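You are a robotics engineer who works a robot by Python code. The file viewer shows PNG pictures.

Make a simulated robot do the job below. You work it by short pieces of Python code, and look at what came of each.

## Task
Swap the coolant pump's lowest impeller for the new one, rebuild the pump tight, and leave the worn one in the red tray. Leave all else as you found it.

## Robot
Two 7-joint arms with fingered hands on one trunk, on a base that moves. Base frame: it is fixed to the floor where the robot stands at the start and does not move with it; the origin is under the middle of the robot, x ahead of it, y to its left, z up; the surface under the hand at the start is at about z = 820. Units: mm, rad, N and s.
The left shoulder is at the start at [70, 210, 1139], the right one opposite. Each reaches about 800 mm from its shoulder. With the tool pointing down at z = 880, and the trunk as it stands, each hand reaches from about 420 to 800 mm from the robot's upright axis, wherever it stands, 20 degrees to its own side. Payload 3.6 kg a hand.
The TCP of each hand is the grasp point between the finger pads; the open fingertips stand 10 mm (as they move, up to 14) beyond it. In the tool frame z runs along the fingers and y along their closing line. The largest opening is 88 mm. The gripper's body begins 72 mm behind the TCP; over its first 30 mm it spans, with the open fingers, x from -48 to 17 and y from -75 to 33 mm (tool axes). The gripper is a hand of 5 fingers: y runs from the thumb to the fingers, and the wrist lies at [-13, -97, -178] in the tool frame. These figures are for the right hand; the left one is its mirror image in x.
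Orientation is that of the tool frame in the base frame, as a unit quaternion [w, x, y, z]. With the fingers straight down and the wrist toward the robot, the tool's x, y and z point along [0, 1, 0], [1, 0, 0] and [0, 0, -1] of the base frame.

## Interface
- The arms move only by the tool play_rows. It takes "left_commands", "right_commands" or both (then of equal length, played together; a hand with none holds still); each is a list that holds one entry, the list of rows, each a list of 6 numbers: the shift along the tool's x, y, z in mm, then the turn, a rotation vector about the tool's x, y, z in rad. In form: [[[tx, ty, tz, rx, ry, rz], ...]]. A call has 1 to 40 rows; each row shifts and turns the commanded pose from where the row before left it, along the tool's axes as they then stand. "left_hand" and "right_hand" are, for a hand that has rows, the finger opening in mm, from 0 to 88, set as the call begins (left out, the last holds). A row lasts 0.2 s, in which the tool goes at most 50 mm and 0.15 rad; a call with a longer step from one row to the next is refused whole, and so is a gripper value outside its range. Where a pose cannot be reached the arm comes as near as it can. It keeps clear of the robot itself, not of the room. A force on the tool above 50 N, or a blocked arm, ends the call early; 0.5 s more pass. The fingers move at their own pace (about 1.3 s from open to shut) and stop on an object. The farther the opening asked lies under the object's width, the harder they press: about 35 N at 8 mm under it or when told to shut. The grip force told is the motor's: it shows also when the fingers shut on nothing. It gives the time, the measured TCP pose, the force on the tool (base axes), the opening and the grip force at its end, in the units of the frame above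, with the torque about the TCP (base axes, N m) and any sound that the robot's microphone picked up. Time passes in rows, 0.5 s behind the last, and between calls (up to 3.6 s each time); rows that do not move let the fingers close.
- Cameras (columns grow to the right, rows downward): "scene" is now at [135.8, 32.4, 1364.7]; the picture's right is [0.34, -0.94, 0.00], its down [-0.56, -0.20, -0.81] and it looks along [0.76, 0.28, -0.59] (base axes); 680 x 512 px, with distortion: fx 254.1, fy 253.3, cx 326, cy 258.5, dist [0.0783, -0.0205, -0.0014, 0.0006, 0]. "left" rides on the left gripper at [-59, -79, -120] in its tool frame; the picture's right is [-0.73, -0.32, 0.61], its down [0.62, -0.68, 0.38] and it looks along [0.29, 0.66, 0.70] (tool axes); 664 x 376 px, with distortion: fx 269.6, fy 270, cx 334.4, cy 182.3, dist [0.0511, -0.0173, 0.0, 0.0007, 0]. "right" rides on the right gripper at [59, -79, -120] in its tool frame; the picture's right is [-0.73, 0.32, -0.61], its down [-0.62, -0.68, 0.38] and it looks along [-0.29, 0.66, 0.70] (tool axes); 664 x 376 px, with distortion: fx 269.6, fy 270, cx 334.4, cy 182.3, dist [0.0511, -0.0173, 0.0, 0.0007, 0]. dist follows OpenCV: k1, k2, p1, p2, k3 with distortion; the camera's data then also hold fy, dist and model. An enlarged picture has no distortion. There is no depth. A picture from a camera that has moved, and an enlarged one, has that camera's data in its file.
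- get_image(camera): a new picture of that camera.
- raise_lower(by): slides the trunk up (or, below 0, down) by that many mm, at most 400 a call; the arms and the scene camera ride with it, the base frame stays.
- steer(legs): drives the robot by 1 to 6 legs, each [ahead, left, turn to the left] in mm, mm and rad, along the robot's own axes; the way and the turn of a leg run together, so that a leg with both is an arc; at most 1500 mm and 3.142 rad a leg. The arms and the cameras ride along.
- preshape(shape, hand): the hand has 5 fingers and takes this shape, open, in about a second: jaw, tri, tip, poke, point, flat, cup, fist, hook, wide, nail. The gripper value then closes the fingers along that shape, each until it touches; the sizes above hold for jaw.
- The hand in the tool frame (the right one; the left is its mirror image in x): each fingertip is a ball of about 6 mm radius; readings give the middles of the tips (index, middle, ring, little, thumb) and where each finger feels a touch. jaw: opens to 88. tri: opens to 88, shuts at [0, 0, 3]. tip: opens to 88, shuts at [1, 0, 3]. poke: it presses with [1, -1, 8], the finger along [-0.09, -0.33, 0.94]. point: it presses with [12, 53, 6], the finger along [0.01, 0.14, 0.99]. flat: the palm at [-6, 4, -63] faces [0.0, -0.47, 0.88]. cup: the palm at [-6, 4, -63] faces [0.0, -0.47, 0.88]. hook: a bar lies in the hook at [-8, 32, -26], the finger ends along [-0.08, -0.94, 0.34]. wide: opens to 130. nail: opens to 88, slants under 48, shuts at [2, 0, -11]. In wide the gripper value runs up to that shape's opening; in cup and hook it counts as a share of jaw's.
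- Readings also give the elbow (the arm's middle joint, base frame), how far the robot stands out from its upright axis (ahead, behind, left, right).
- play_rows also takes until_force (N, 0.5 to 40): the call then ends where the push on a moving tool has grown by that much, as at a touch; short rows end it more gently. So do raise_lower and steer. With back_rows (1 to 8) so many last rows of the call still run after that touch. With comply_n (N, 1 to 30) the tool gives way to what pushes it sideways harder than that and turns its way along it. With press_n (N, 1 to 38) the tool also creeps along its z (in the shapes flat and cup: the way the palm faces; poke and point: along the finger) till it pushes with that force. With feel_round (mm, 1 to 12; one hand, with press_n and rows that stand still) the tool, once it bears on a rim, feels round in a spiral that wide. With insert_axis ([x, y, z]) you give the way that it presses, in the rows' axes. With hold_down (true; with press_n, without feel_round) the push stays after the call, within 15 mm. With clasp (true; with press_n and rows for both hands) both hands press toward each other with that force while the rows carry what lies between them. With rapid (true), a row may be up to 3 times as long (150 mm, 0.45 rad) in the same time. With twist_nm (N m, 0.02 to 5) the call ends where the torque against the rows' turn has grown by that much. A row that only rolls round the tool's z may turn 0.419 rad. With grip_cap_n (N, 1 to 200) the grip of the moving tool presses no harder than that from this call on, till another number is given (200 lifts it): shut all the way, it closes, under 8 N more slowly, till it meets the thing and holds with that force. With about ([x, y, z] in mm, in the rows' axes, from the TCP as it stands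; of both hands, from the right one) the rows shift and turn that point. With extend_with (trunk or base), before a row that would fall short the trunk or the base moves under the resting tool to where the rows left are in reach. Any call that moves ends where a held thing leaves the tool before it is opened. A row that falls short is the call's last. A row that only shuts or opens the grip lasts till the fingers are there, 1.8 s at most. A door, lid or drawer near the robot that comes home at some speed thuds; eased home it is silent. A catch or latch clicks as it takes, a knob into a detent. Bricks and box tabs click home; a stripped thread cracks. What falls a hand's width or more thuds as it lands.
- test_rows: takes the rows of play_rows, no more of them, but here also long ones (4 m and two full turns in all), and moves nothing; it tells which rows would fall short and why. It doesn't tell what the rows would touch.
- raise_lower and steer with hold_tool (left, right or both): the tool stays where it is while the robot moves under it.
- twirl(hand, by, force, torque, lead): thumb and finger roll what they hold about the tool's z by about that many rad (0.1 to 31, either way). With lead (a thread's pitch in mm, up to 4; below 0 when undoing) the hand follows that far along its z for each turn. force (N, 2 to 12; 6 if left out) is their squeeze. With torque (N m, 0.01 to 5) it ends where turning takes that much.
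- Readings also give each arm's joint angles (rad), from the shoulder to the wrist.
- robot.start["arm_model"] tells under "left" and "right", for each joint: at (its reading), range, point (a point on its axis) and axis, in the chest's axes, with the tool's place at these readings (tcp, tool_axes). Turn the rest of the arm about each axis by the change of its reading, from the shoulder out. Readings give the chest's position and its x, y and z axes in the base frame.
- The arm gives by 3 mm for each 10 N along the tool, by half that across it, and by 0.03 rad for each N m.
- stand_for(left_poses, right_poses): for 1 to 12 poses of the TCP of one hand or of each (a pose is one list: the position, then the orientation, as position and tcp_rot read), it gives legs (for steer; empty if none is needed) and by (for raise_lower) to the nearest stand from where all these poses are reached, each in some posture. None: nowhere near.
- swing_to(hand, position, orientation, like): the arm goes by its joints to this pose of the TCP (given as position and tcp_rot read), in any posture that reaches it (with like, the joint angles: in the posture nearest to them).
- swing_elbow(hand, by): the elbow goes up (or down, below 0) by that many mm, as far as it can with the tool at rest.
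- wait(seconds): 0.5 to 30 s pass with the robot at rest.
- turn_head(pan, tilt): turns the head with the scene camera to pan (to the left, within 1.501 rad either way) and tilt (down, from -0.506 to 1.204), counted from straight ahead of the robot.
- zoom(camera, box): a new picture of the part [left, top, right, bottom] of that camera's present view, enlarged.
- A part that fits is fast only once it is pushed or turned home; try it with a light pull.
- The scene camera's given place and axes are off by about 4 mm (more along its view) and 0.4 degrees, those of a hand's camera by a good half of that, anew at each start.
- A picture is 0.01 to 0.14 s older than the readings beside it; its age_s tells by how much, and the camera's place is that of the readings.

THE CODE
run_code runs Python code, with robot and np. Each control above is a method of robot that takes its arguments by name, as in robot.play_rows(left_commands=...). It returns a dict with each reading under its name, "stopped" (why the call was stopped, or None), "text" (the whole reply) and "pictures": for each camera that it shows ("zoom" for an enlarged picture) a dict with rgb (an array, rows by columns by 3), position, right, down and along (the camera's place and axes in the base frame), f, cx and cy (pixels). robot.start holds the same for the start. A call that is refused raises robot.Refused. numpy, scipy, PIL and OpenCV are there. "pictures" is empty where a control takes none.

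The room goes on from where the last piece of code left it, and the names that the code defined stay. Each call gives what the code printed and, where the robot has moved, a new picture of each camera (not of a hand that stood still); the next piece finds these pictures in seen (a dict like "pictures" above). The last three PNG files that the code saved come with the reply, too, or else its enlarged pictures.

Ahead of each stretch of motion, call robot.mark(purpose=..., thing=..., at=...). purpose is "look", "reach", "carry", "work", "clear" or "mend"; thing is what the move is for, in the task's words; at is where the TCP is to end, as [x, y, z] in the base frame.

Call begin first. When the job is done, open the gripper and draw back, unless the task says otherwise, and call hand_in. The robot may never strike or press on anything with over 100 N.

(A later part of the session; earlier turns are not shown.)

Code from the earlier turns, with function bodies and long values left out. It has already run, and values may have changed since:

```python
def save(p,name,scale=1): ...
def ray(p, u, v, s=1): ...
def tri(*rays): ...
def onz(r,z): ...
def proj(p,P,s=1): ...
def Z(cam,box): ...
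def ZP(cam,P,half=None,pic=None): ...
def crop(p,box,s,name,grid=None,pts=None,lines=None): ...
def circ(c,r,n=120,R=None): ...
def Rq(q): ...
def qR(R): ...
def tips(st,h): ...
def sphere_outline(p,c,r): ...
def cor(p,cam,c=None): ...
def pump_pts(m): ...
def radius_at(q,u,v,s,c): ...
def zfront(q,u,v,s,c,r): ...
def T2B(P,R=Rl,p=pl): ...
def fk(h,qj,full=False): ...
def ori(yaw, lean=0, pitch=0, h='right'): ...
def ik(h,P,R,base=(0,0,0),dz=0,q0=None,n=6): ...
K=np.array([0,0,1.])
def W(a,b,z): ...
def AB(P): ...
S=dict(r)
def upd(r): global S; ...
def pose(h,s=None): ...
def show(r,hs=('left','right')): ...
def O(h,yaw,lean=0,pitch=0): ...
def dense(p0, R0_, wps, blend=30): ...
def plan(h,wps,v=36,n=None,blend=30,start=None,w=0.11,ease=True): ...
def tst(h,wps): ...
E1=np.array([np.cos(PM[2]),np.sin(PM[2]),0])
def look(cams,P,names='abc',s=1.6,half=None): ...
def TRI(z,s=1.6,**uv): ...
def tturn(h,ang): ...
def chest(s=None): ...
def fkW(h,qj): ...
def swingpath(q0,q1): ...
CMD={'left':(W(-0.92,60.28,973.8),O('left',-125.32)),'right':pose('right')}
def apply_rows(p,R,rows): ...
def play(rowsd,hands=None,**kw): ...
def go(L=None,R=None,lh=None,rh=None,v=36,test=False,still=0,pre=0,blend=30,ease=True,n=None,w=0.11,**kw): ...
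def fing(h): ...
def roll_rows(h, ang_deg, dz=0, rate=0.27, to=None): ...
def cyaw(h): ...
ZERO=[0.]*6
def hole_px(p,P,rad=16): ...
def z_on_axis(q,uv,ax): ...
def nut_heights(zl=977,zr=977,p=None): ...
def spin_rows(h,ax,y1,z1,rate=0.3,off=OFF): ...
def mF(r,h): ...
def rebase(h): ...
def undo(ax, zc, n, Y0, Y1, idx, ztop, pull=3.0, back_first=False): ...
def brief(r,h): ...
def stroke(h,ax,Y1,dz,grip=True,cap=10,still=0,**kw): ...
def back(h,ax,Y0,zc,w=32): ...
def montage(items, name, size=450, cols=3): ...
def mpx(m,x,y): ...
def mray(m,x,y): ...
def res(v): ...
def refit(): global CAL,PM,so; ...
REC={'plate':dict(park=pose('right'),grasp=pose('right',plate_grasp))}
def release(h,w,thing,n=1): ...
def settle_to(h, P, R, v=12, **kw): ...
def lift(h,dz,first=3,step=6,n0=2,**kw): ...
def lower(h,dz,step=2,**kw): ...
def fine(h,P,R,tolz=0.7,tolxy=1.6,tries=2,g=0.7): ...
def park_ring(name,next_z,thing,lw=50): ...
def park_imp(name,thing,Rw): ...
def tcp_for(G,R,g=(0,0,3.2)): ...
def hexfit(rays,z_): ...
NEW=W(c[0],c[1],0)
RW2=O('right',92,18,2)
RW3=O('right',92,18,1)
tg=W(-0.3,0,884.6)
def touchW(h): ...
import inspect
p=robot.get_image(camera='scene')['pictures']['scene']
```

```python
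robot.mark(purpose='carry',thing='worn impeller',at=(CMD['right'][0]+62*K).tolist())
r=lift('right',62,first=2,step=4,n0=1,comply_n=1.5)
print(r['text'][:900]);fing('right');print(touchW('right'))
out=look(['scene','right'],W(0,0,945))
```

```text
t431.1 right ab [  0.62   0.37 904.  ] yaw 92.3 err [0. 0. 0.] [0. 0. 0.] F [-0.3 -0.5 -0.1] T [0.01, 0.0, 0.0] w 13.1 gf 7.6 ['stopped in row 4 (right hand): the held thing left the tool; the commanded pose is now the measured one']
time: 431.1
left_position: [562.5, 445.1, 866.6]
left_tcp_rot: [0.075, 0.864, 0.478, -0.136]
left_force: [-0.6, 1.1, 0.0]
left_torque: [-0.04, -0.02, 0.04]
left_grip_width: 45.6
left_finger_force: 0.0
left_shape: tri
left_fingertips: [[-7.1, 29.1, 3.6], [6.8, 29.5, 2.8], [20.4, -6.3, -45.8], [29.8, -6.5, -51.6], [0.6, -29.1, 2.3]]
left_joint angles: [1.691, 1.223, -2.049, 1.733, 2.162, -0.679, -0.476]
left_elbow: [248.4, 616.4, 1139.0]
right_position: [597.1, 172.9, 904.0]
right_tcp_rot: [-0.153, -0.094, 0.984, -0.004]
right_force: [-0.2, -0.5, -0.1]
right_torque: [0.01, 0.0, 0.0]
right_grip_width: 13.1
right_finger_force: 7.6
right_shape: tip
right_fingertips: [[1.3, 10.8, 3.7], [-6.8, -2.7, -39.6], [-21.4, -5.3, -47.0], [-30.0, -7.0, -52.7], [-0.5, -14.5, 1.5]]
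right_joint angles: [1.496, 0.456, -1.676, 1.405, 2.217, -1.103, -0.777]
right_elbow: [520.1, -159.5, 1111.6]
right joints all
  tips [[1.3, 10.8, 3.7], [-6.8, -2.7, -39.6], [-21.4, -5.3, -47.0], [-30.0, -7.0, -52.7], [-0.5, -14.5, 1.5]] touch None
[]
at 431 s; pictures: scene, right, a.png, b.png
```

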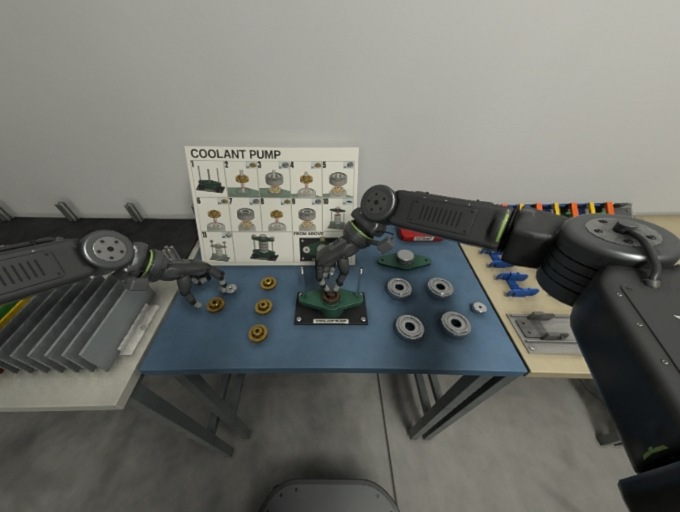

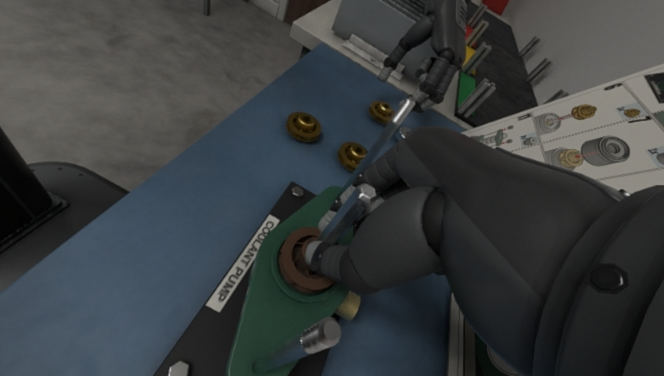

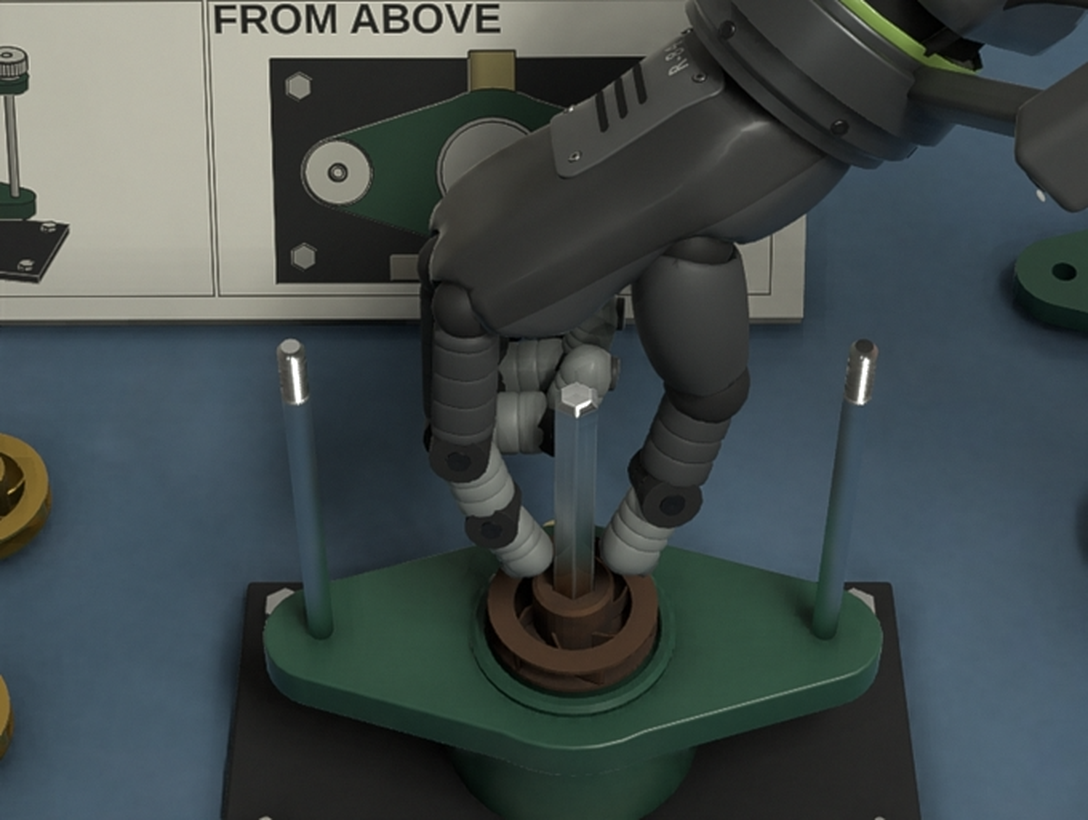

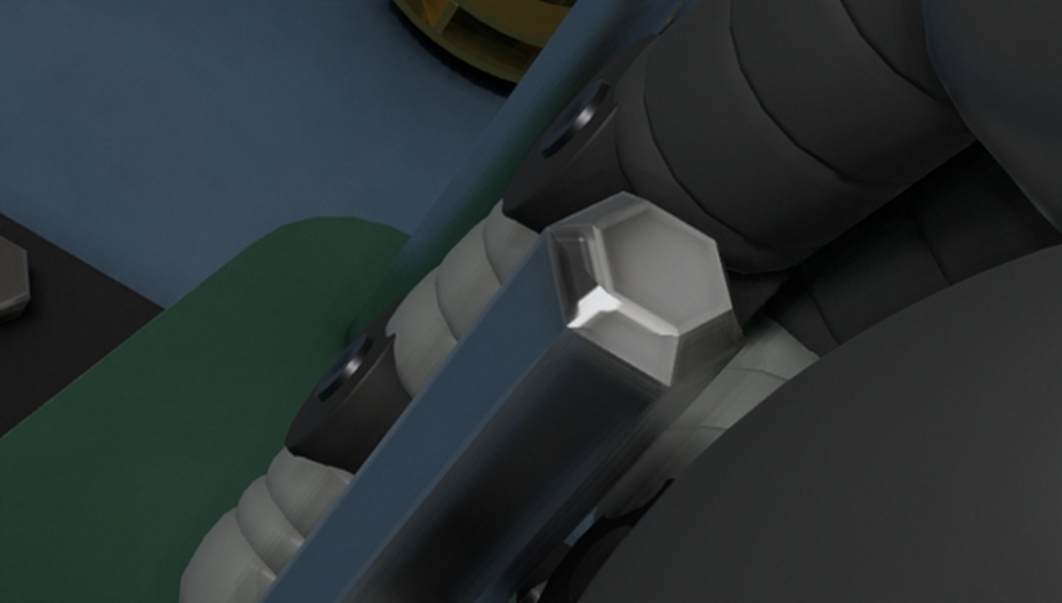

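```python
for k in REC: 
    print(k,{kk:(AB(v[0]) if isinstance(v,tuple) else type(v)) for kk,v in REC[k].items()})
p=ZP('scene',W(0,0,880),half=28);save(p,'a.png',1.6)
p=ZP('right',W(0,0,880),half=55);save(p,'b.png',1.6)
p=ZP('left',NEW if NEW[2]>1 else NEW+830*K,half=70);save(p,'c.png',1.6)
```

```text
plate {'park': array([ 149.8 , -206.27,  848.7 ]), 'grasp': array([  0.14,   0.54, 975.5 ])}
R4 {'grasp': array([ -1.05,   0.01, 943.6 ]), 'pic': <class 'dict'>, 'park': array([  51.45, -269.87,  838.6 ])}
I4 {'grasp': array([  0.81,  -1.08, 939.5 ]), 'pic': <class 'dict'>, 'free': array([ -0.03,   0.77, 969.9 ]), 'park': array([ 68.62, 159.59, 831.  ])}
R3 {'grasp': array([ -0.2 ,   0.99, 923.  ]), 'pic': <class 'dict'>, 'park': array([ -47.41, -271.12,  837.8 ])}
I3 {'grasp': array([  0.55,  -0.74, 917.3 ]), 'free': array([  1.44,   1.15, 970.4 ]), 'park': array([ -0.49, 158.56, 831.3 ])}
R2 {'grasp': array([  0.56,  -0.03, 904.1 ]), 'pic': <class 'dict'>, 'park': array([  51.58, -171.31,  837.3 ])}
I2 {'grasp': array([  0.05,  -0.05, 898.7 ]), 'free': array([ -0.88,   0.49, 971.6 ]), 'park': array([-69.09, 158.87, 833.3 ])}
R1 {'grasp': array([ -0.08,  -0.94, 886.2 ]), 'pic': <class 'dict'>, 'park': array([ -56.45, -173.02,  840.4 ])}
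at 431 s; pictures: a.png, b.png, c.png
```

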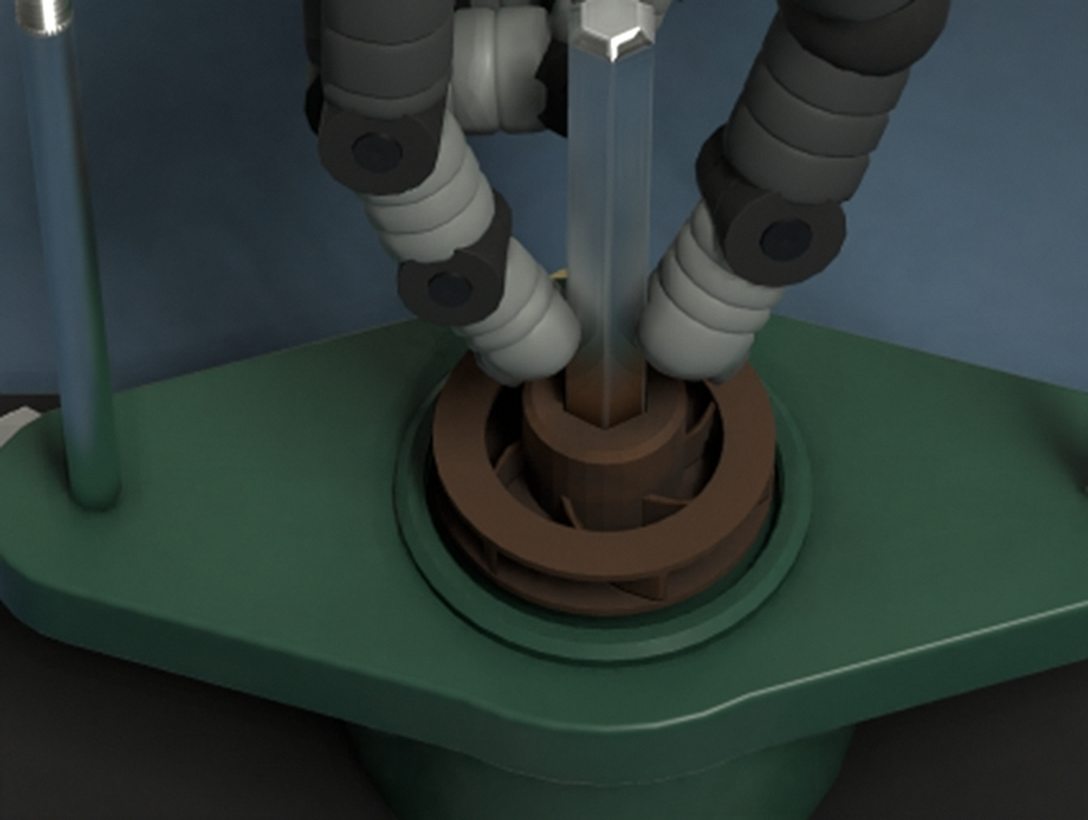

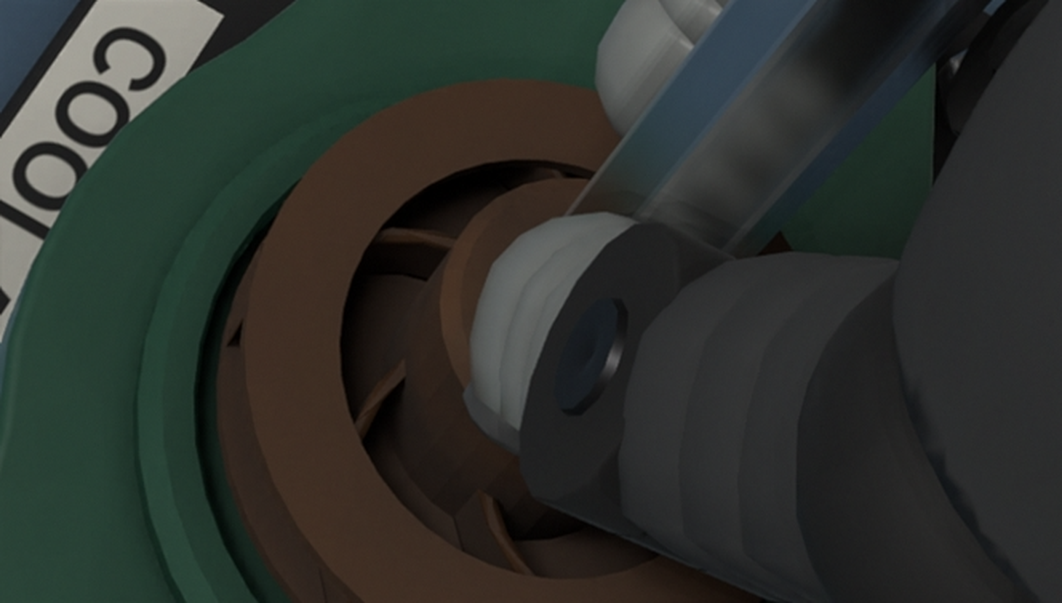

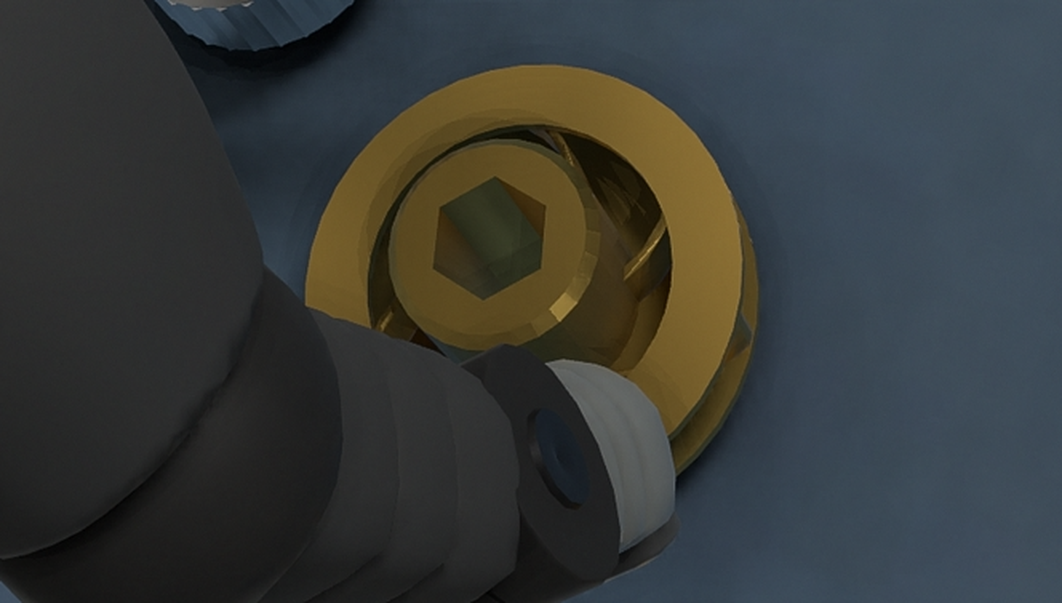

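```python
RW4=O('right',91,22,1)
G=W(0.6,0,875)
Pt=tcp_for(G,RW4)
print(AB(Pt))
robot.mark(purpose='mend',thing='worn impeller',at=Pt.tolist())
CMD['right']=pose('right')
go(R=[(Pt+22*K,RW4,5),(Pt+6*K,RW4)],rh=54,v=7,pre=2,grip_cap_n=12)
fing('right')
r=lower('right',13,step=1.5,until_force=2)
fing('right');print(touchW('right'));print([AB(t) for t in tips(S,'right')[[0,4]]])
p=ZP('scene',W(0,0,880),half=28);save(p,'a.png',1.6)
p=ZP('right',W(0,0,880),half=70);save(p,'b.png',1.6)
```

```text
[  1.8   -0.03 877.97]
t434.5 right ab [  2.2   -1.89 883.3 ] yaw 91.2 err [ 0.4  -1.86 -0.67] [ 0.4 -0.1  0.2] F [-0.2 -0.2 -0.3] T [-0.03, 0.01, 0.02] w 53.2 gf 0.1 
  tips [[0.0, 33.2, 4.0], [-6.8, -2.7, -39.6], [-21.4, -5.3, -47.0], [-30.5, -7.4, -52.4], [-0.2, -34.3, 3.2]] touch None
t436.3 right ab [  0.89  -0.48 876.6 ] yaw 91.2 err [0. 0. 0.] [0. 0. 0.] F [ 0.5 -0.3 -0.5] T [0.0, -0.02, -0.01] w 53.3 gf 0.0 ["stopped in row 7 (right hand): the force on the tool changed by as much as was asked; the commanded pose now lies on the row's line, as far along as t"]
  tips [[0.0, 33.2, 4.0], [-6.8, -2.7, -39.6], [-21.4, -5.3, -47.0], [-30.5, -7.4, -52.4], [0.3, -34.0, 2.2]] touch None
[]
[array([ -1.29,  32.76, 873.7 ]), array([  0.5 , -34.44, 873.84])]
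at 436 s; pictures: scene, right, a.png, b.png
```

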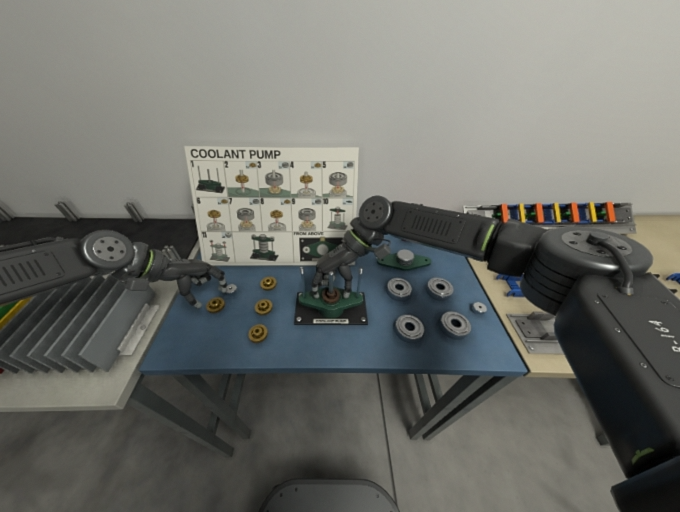

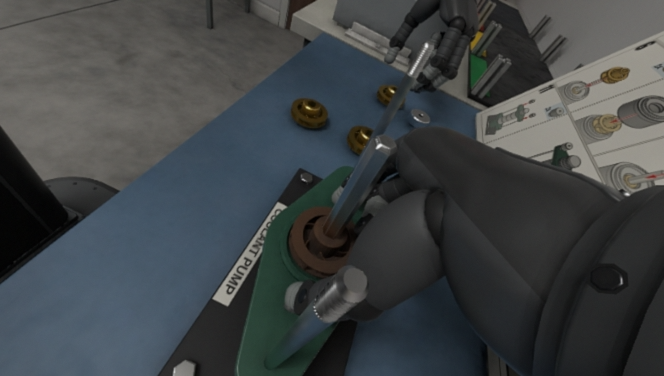

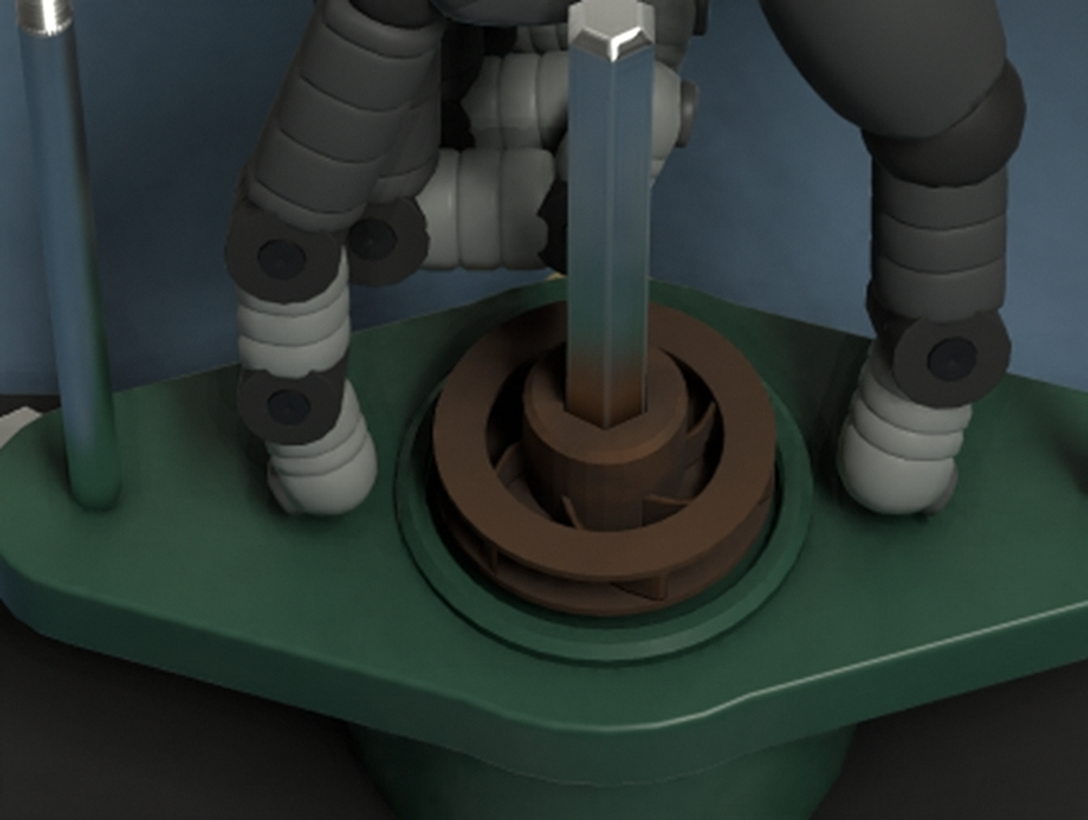

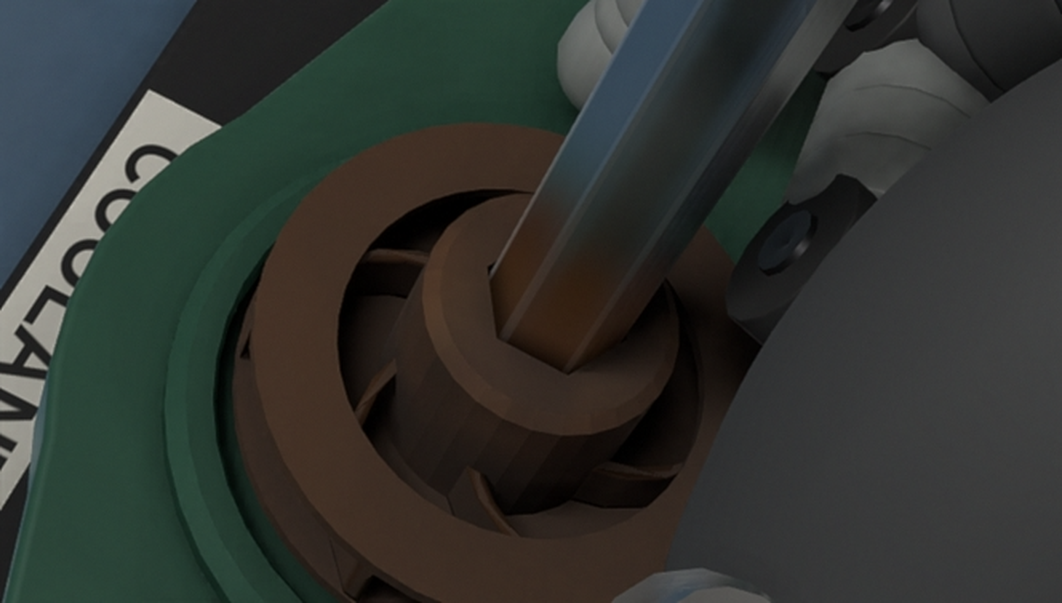

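```python
robot.mark(purpose='reach',thing='worn impeller',at=pose('right')[0].tolist())
r=play({'right':[ZERO]*3},{'right':0},grip_cap_n=14)
fing('right');print(touchW('right'));print([AB(t) for t in tips(S,'right')[[0,4]]])
p=ZP('scene',W(0,0,880),half=28);save(p,'a.png',1.6)
p=ZP('right',W(0,0,880),half=70);save(p,'b.png',1.6)
```

```text
t438.4 right ab [  1.48   0.74 878.5 ] yaw 91.2 err [0.59 1.23 1.9 ] [ 0.  -0.1  0. ] F [-0.6  0.2  0.6] T [0.08, 0.01, 0.04] w 33.2 gf 13.7 
  tips [[-0.4, 22.2, 3.5], [-7.0, -3.3, -47.8], [-21.8, -6.6, -53.4], [-30.2, -6.1, -58.2], [0.6, -23.9, 1.9]] touch [[-1.1, 19.7, 3.6], None, None, None, [-0.7, -19.8, 2.5]]
[array([  0.76,  20.52, 875.23]), None, None, None, array([  1.62, -18.99, 875.44])]
[array([  0.09,  23.  , 875.64]), array([  0.72, -23.13, 876.38])]
at 438 s; pictures: scene, right, a.png, b.png
```

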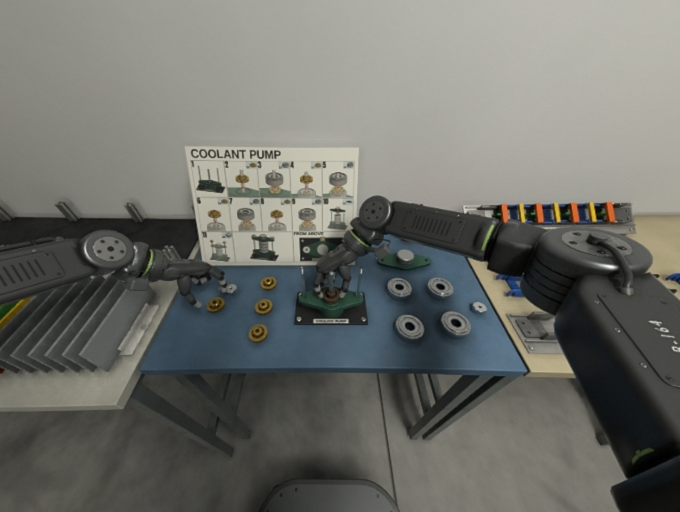

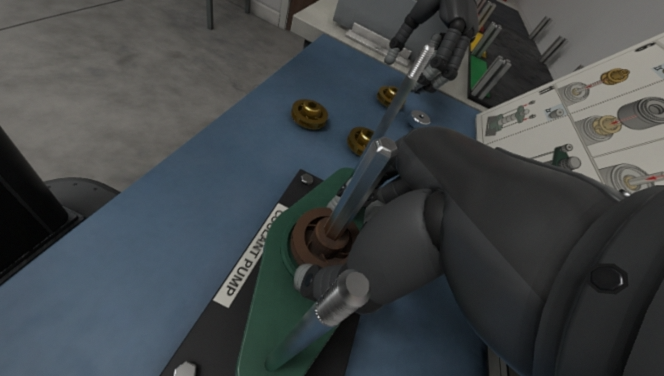

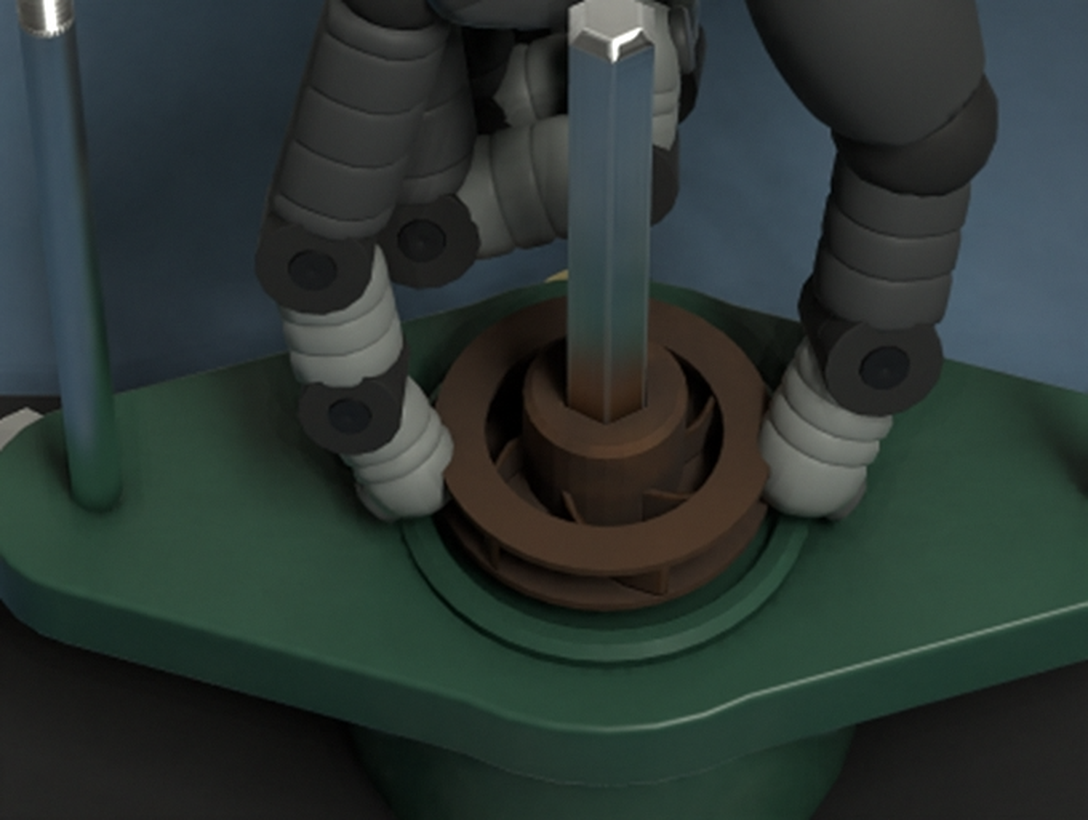

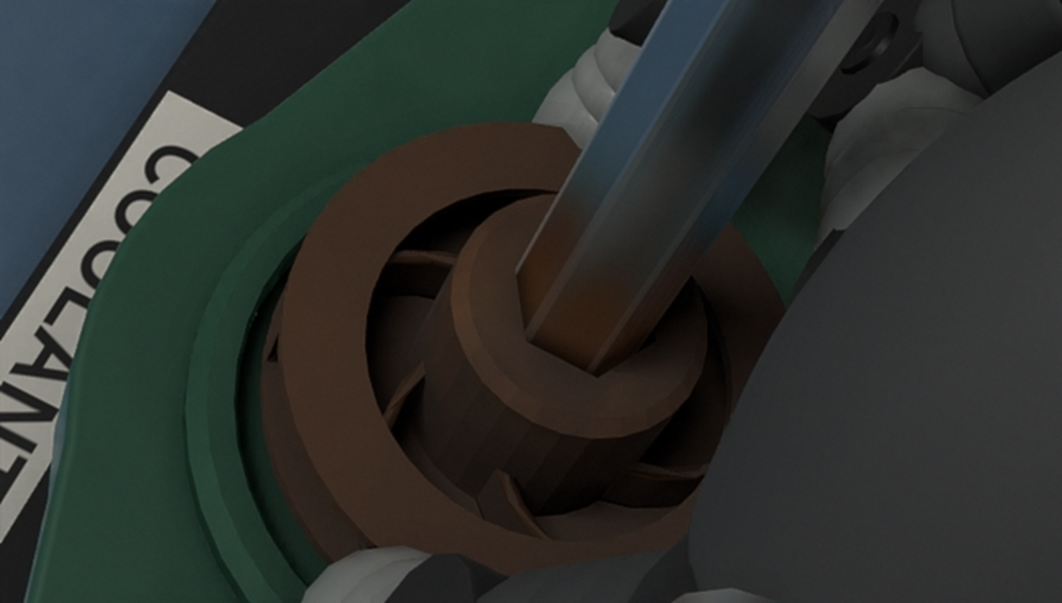

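```python
rebase('right')
robot.mark(purpose='carry',thing='worn impeller',at=(CMD['right'][0]+70*K).tolist())
r=lift('right',70,first=2,step=4,n0=2,comply_n=1.5)
fing('right');print(touchW('right'))
p=ZP('scene',W(0,0,945),half=36);save(p,'a.png',1.6)
p=ZP('right',W(0,0,945),half=70);save(p,'b.png',1.6)
```

```text
t442.7 right ab [  0.59   0.17 945.9 ] yaw 90.7 err [0. 0. 0.] [0. 0. 0.] F [-1.   0.1 -2.2] T [0.01, -0.02, 0.01] w 32.7 gf 14.1 
  tips [[-0.4, 22.2, 3.5], [-6.5, -2.6, -48.5], [-20.6, -3.4, -55.1], [-31.4, -5.3, -59.7], [0.6, -23.9, 1.9]] touch [[-0.9, 18.9, 3.2], None, None, None, [-1.1, -20.5, 2.0]]
[array([  0.01,  19.11, 942.86]), None, None, None, array([  1.13, -20.29, 943.34])]
at 443 s; pictures: scene, right, a.png, b.png
```

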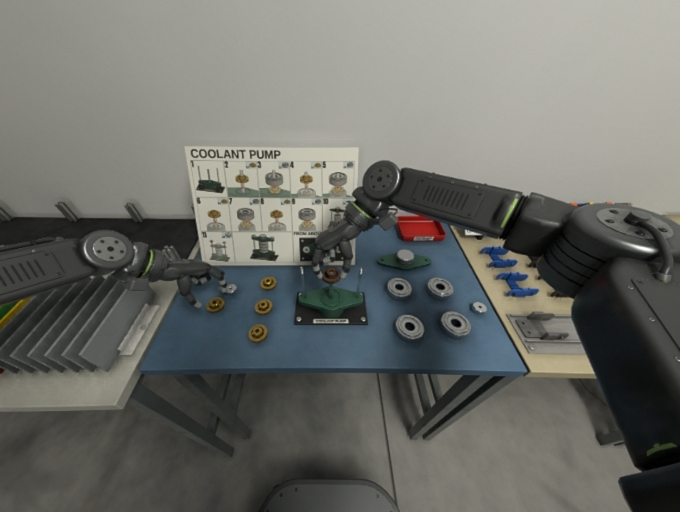

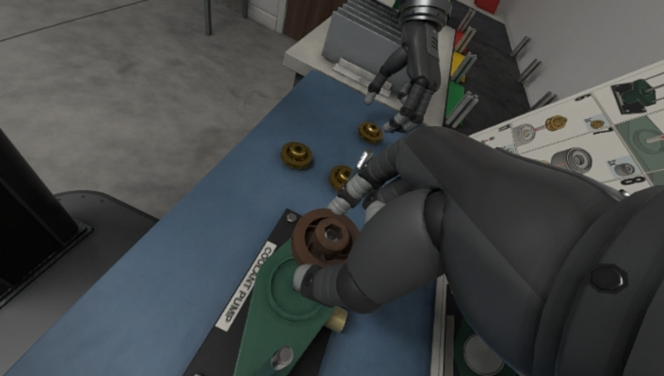

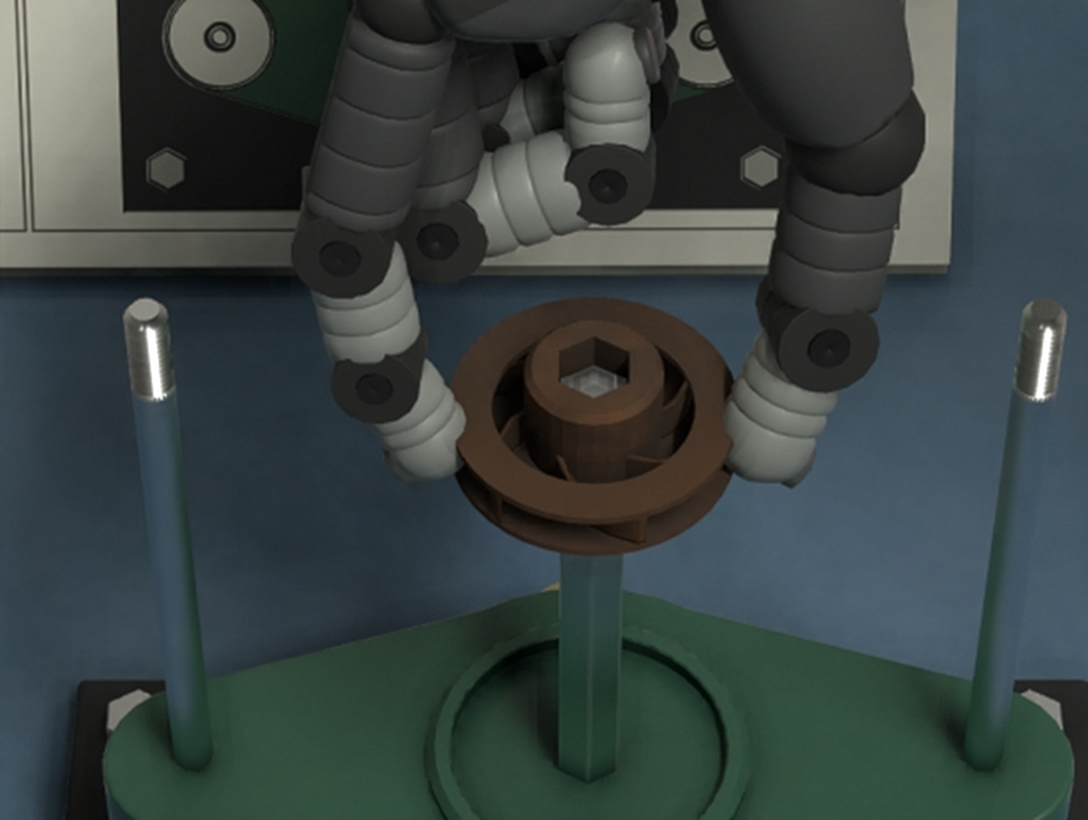

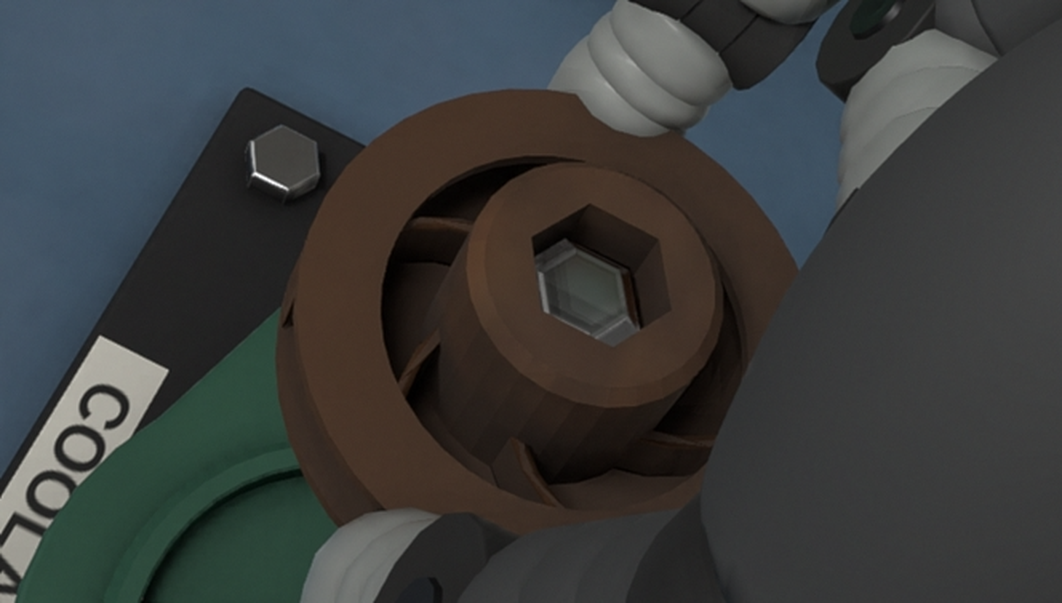

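```python
for P in [W(285,-275,838),W(275,-262,838)]:
  for yaw,lean,pitch in [(30,22,1),(0,22,1),(-20,22,1),(-40,22,1),(0,22,12),(-20,22,12),(0,22,25)]:
    R_=O('right',yaw,lean,pitch)
    rows=plan('right',[(W(0,0,1000),RW4,10),(P+120*K,R_,30),(P,R_)],36,start=CMD['right'])
    t=robot.test_rows(right_commands=[rows]);print(AB(P),yaw,lean,pitch,len(rows),t['text'].split('fingertips at')[0][:330].replace('\n',' | '))
p=ZP('scene',W(290,-280,830),half=50);save(p,'a.png',1.6)
```

```text
[ 285. -275.  838.] 30 22 1 18 right hand would fall short: row 10, 11, 12, 13, 14, 16, 18 (row 10: joint 6 at its end (1 is at the shoulder); short by 19.0 mm and 0.052 rad; no clear posture reaches the last pose from here; it does with the base 200.0 mm ahead and 0.0 to the left; with extend_with the robot looks for a place from which the rows are in reach)
[ 285. -275.  838.] 0 22 1 21 right hand would fall short: row 16, 17, 18, 19 (row 16: the arm is stretched; short by 4.0 mm and 0.017 rad; no clear posture reaches the last pose from here; it does with the base 100.0 mm ahead and 0.0 to the left; with extend_with the robot looks for a place from which the rows are in reach) | right 
[ 285. -275.  838.] -20 22 1 25 every row is in reach | right 
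[ 285. -275.  838.] -40 22 1 28 every row is in reach | right 
[ 285. -275.  838.] 0 22 12 22 right hand would fall short: row 21, 22 (row 21: the arm is stretched; short by 12.0 mm and 0.0 rad; the last pose is in reach with the trunk moved by -50.0 mm; with extend_with the robot looks for a place from which the rows are in reach) | right 
[ 285. -275.  838.] -20 22 12 25 every row is in reach | right 
[ 285. -275.  838.] 0 22 25 22 every row is in reach | right 
[ 275. -262.  838.] 30 22 1 18 right hand would fall short: row 10, 11, 12, 13, 14, 16, 18 (row 10: joint 6 at its end (1 is at the shoulder); short by 4.0 mm and 0.0 rad; no clear posture reaches the last pose from here; it does with the base 200.0 mm ahead and 0.0 to the left; with extend_with the robot looks for a place from which the rows are in reach) | ri
[ 275. -262.  838.] 0 22 1 21 right hand would fall short: row 18, 19, 20 (row 18: the arm is stretched; short by 12.0 mm and 0.0 rad; the last pose is in reach with the trunk moved by -150.0 mm; with extend_with the robot looks for a place from which the rows are in reach) | right 
[ 275. -262.  838.] -20 22 1 25 every row is in reach | right 
[ 275. -262.  838.] -40 22 1 28 every row is in reach | right 
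[ 275. -262.  838.] 0 22 12 22 every row is in reach | right 
[ 275. -262.  838.] -20 22 12 25 every row is in reach | right 
[ 275. -262.  838.] 0 22 25 22 every row is in reach | right
at 443 s; pictures: scene, a.png
```

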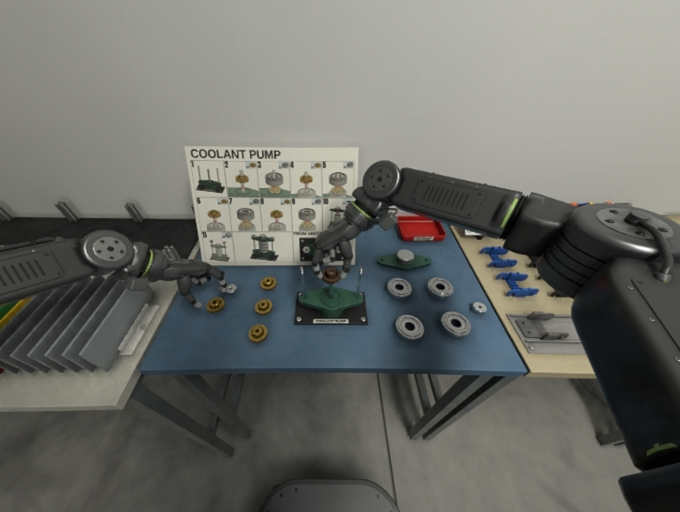

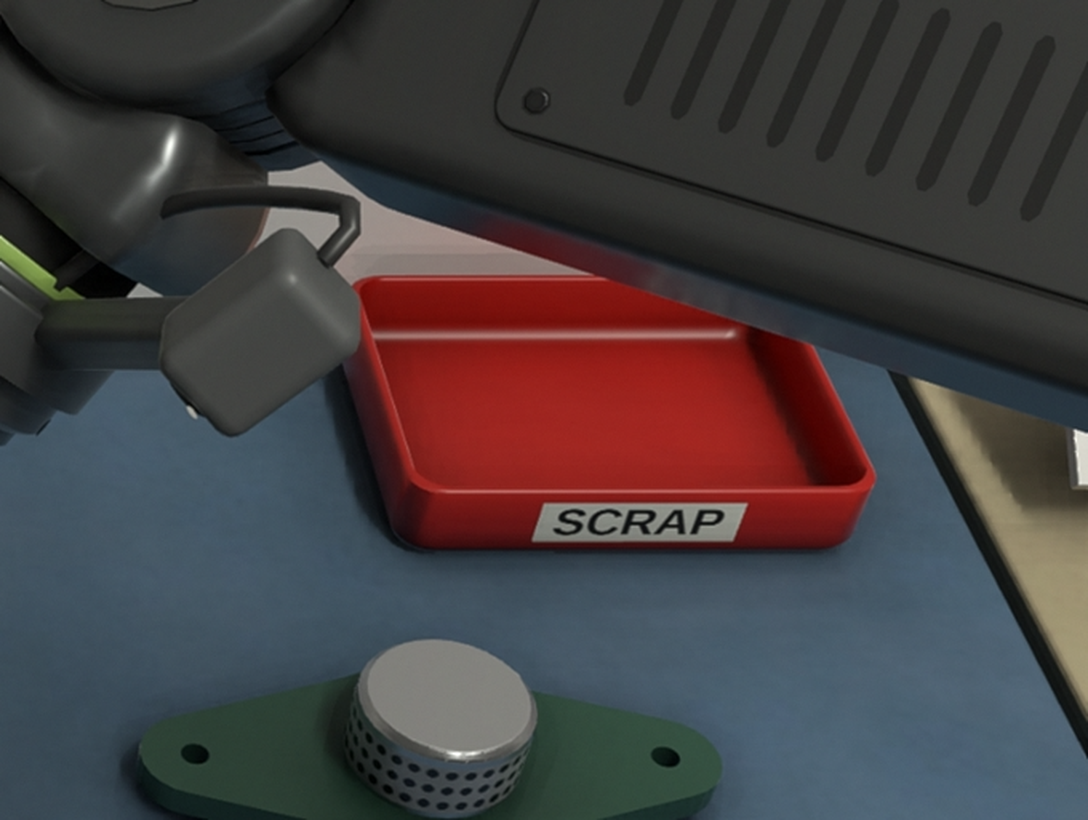

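```python
pc=cor(p,'scene');s_=1.6
for px_ in [(420,487),(870,480),(358,283)]: print('tray rim',AB(onz(pc,np.array(px_)/s_,846)) if True else 0)
RT=O('right',-25,22,1);TR=W(291,-279,0)
RN0=O('left',-63.3)
t=robot.test_rows(left_commands=[plan('left',[(W(6.6,275,852),RN0)],36,start=CMD['left'])]);print(t['text'][:400])
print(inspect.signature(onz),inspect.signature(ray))
```

```text
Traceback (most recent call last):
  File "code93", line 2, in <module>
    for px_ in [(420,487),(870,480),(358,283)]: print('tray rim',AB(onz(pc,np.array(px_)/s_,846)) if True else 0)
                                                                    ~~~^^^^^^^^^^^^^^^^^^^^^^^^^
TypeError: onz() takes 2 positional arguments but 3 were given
at 443 s; pictures: none, as the robot has not moved
```

```python
pc=cor(p,'scene')
for px_ in [(420,487),(870,480),(358,283)]: print('tray rim',AB(onz(ray(pc,*px_,1.6),846)))
print('tray foot',AB(onz(ray(pc,640,549,1.6),822)))
RT=O('right',-25,22,1);TR=W(291,-279,0)
RN0=O('left',-63.3)
t=robot.test_rows(left_commands=[plan('left',[(W(6.6,275,852),RN0)],36,start=CMD['left'])]);print(t['text'][:400])
print(AB(NEW))
```

```text
tray rim [ 245.45 -218.83  846.  ]
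tray rim [ 248.28 -343.42  846.  ]
tray rim [ 339.46 -219.59  846.  ]
tray foot [ 246.73 -286.02  822.  ]
every row is in reach
left fingertips at the last pose, as now bent (base frame): [[573.0, 417.0, 847.0], [584.0, 425.0, 847.0], [576.0, 462.0, 896.0], [582.0, 468.0, 902.0], [545.0, 469.0, 847.0]]
[  6.54 274.21   0.  ]
at 443 s; pictures: scene
```

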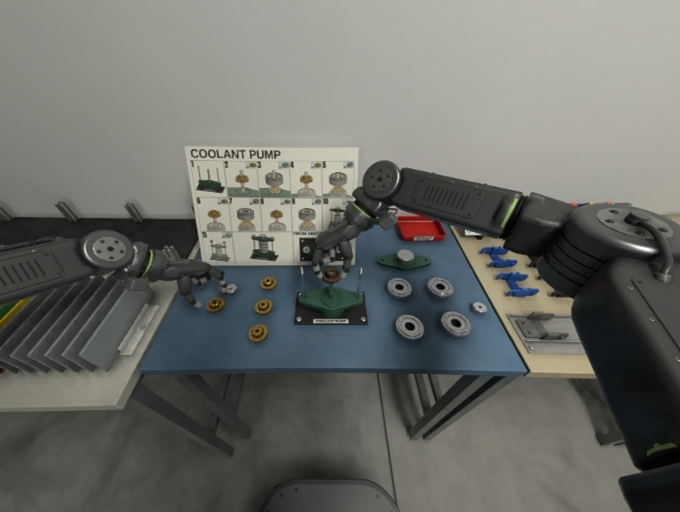

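```python
TR=W(292,-278,0)
robot.mark(purpose='carry',thing='worn impeller',at=(TR+835*K).tolist())
r=lift('right',26,first=4,step=4.5,n0=1,comply_n=1.5)
if not r['stopped']:
    Rw=[(W(0,-2,1003),RW4,14),(W(45,-150,1005),O('right',55,22,1),60),(W(235,-268,935),O('right',-15,22,1),40),(TR+880*K,RT,15),(TR+856*K,RT)]
    Lw=[(W(6.6,274.6,853),RN0)]
    t=go(Lw,Rw,v=30,test=True)
    if 'fall short' not in t['text']:
        r=go(Lw,Rw,lh=48,v=30)
fing('right')
p=ZP('scene',W(290,-280,840),half=50);save(p,'a.png',1.6)
p=ZP('right',W(292,-278,840),half=130);save(p,'b.png',1.6)
p=ZP('left',NEW+835*K,half=70);save(p,'c.png',1.6);zl_n2=p
```

```text
t444.3 right ab [  0.98   1.43 972.4 ] yaw 90.9 err [0. 0. 0.] [0. 0. 0.] F [ 0.5 -0.9 -0.7] T [0.03, 0.0, -0.01] w 32.7 gf 14.0 
24 every row is in reach
left 
t449.6 left ab [  7.13 273.49 851.9 ] yaw -63.6 err [ 0.53 -1.11 -1.1 ] [ 0.1 -0.4 -0.3] F [0.5 0.1 0.3] T [-0.01, -0.04, 0.0] w 47.4 gf 0.0 
t449.6 right ab [ 294.89 -276.82  853.2 ] yaw -24.6 err [ 2.89  1.18 -2.8 ] [ 0.  -0.2  0.4] F [-0.5 -0.8 -0.7] T [0.03, 0.01, -0.02] w 32.3 gf 14.3 
  tips [[-0.6, 20.3, 2.6], [-6.5, -2.6, -48.5], [-20.6, -3.4, -55.1], [-31.4, -5.3, -59.7], [0.6, -23.9, 1.9]] touch [[-0.2, 17.4, 2.8], None, None, None, [-1.0, -20.2, 2.2]]
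at 450 s; pictures: scene, right, left, a.png, b.png, c.png
```

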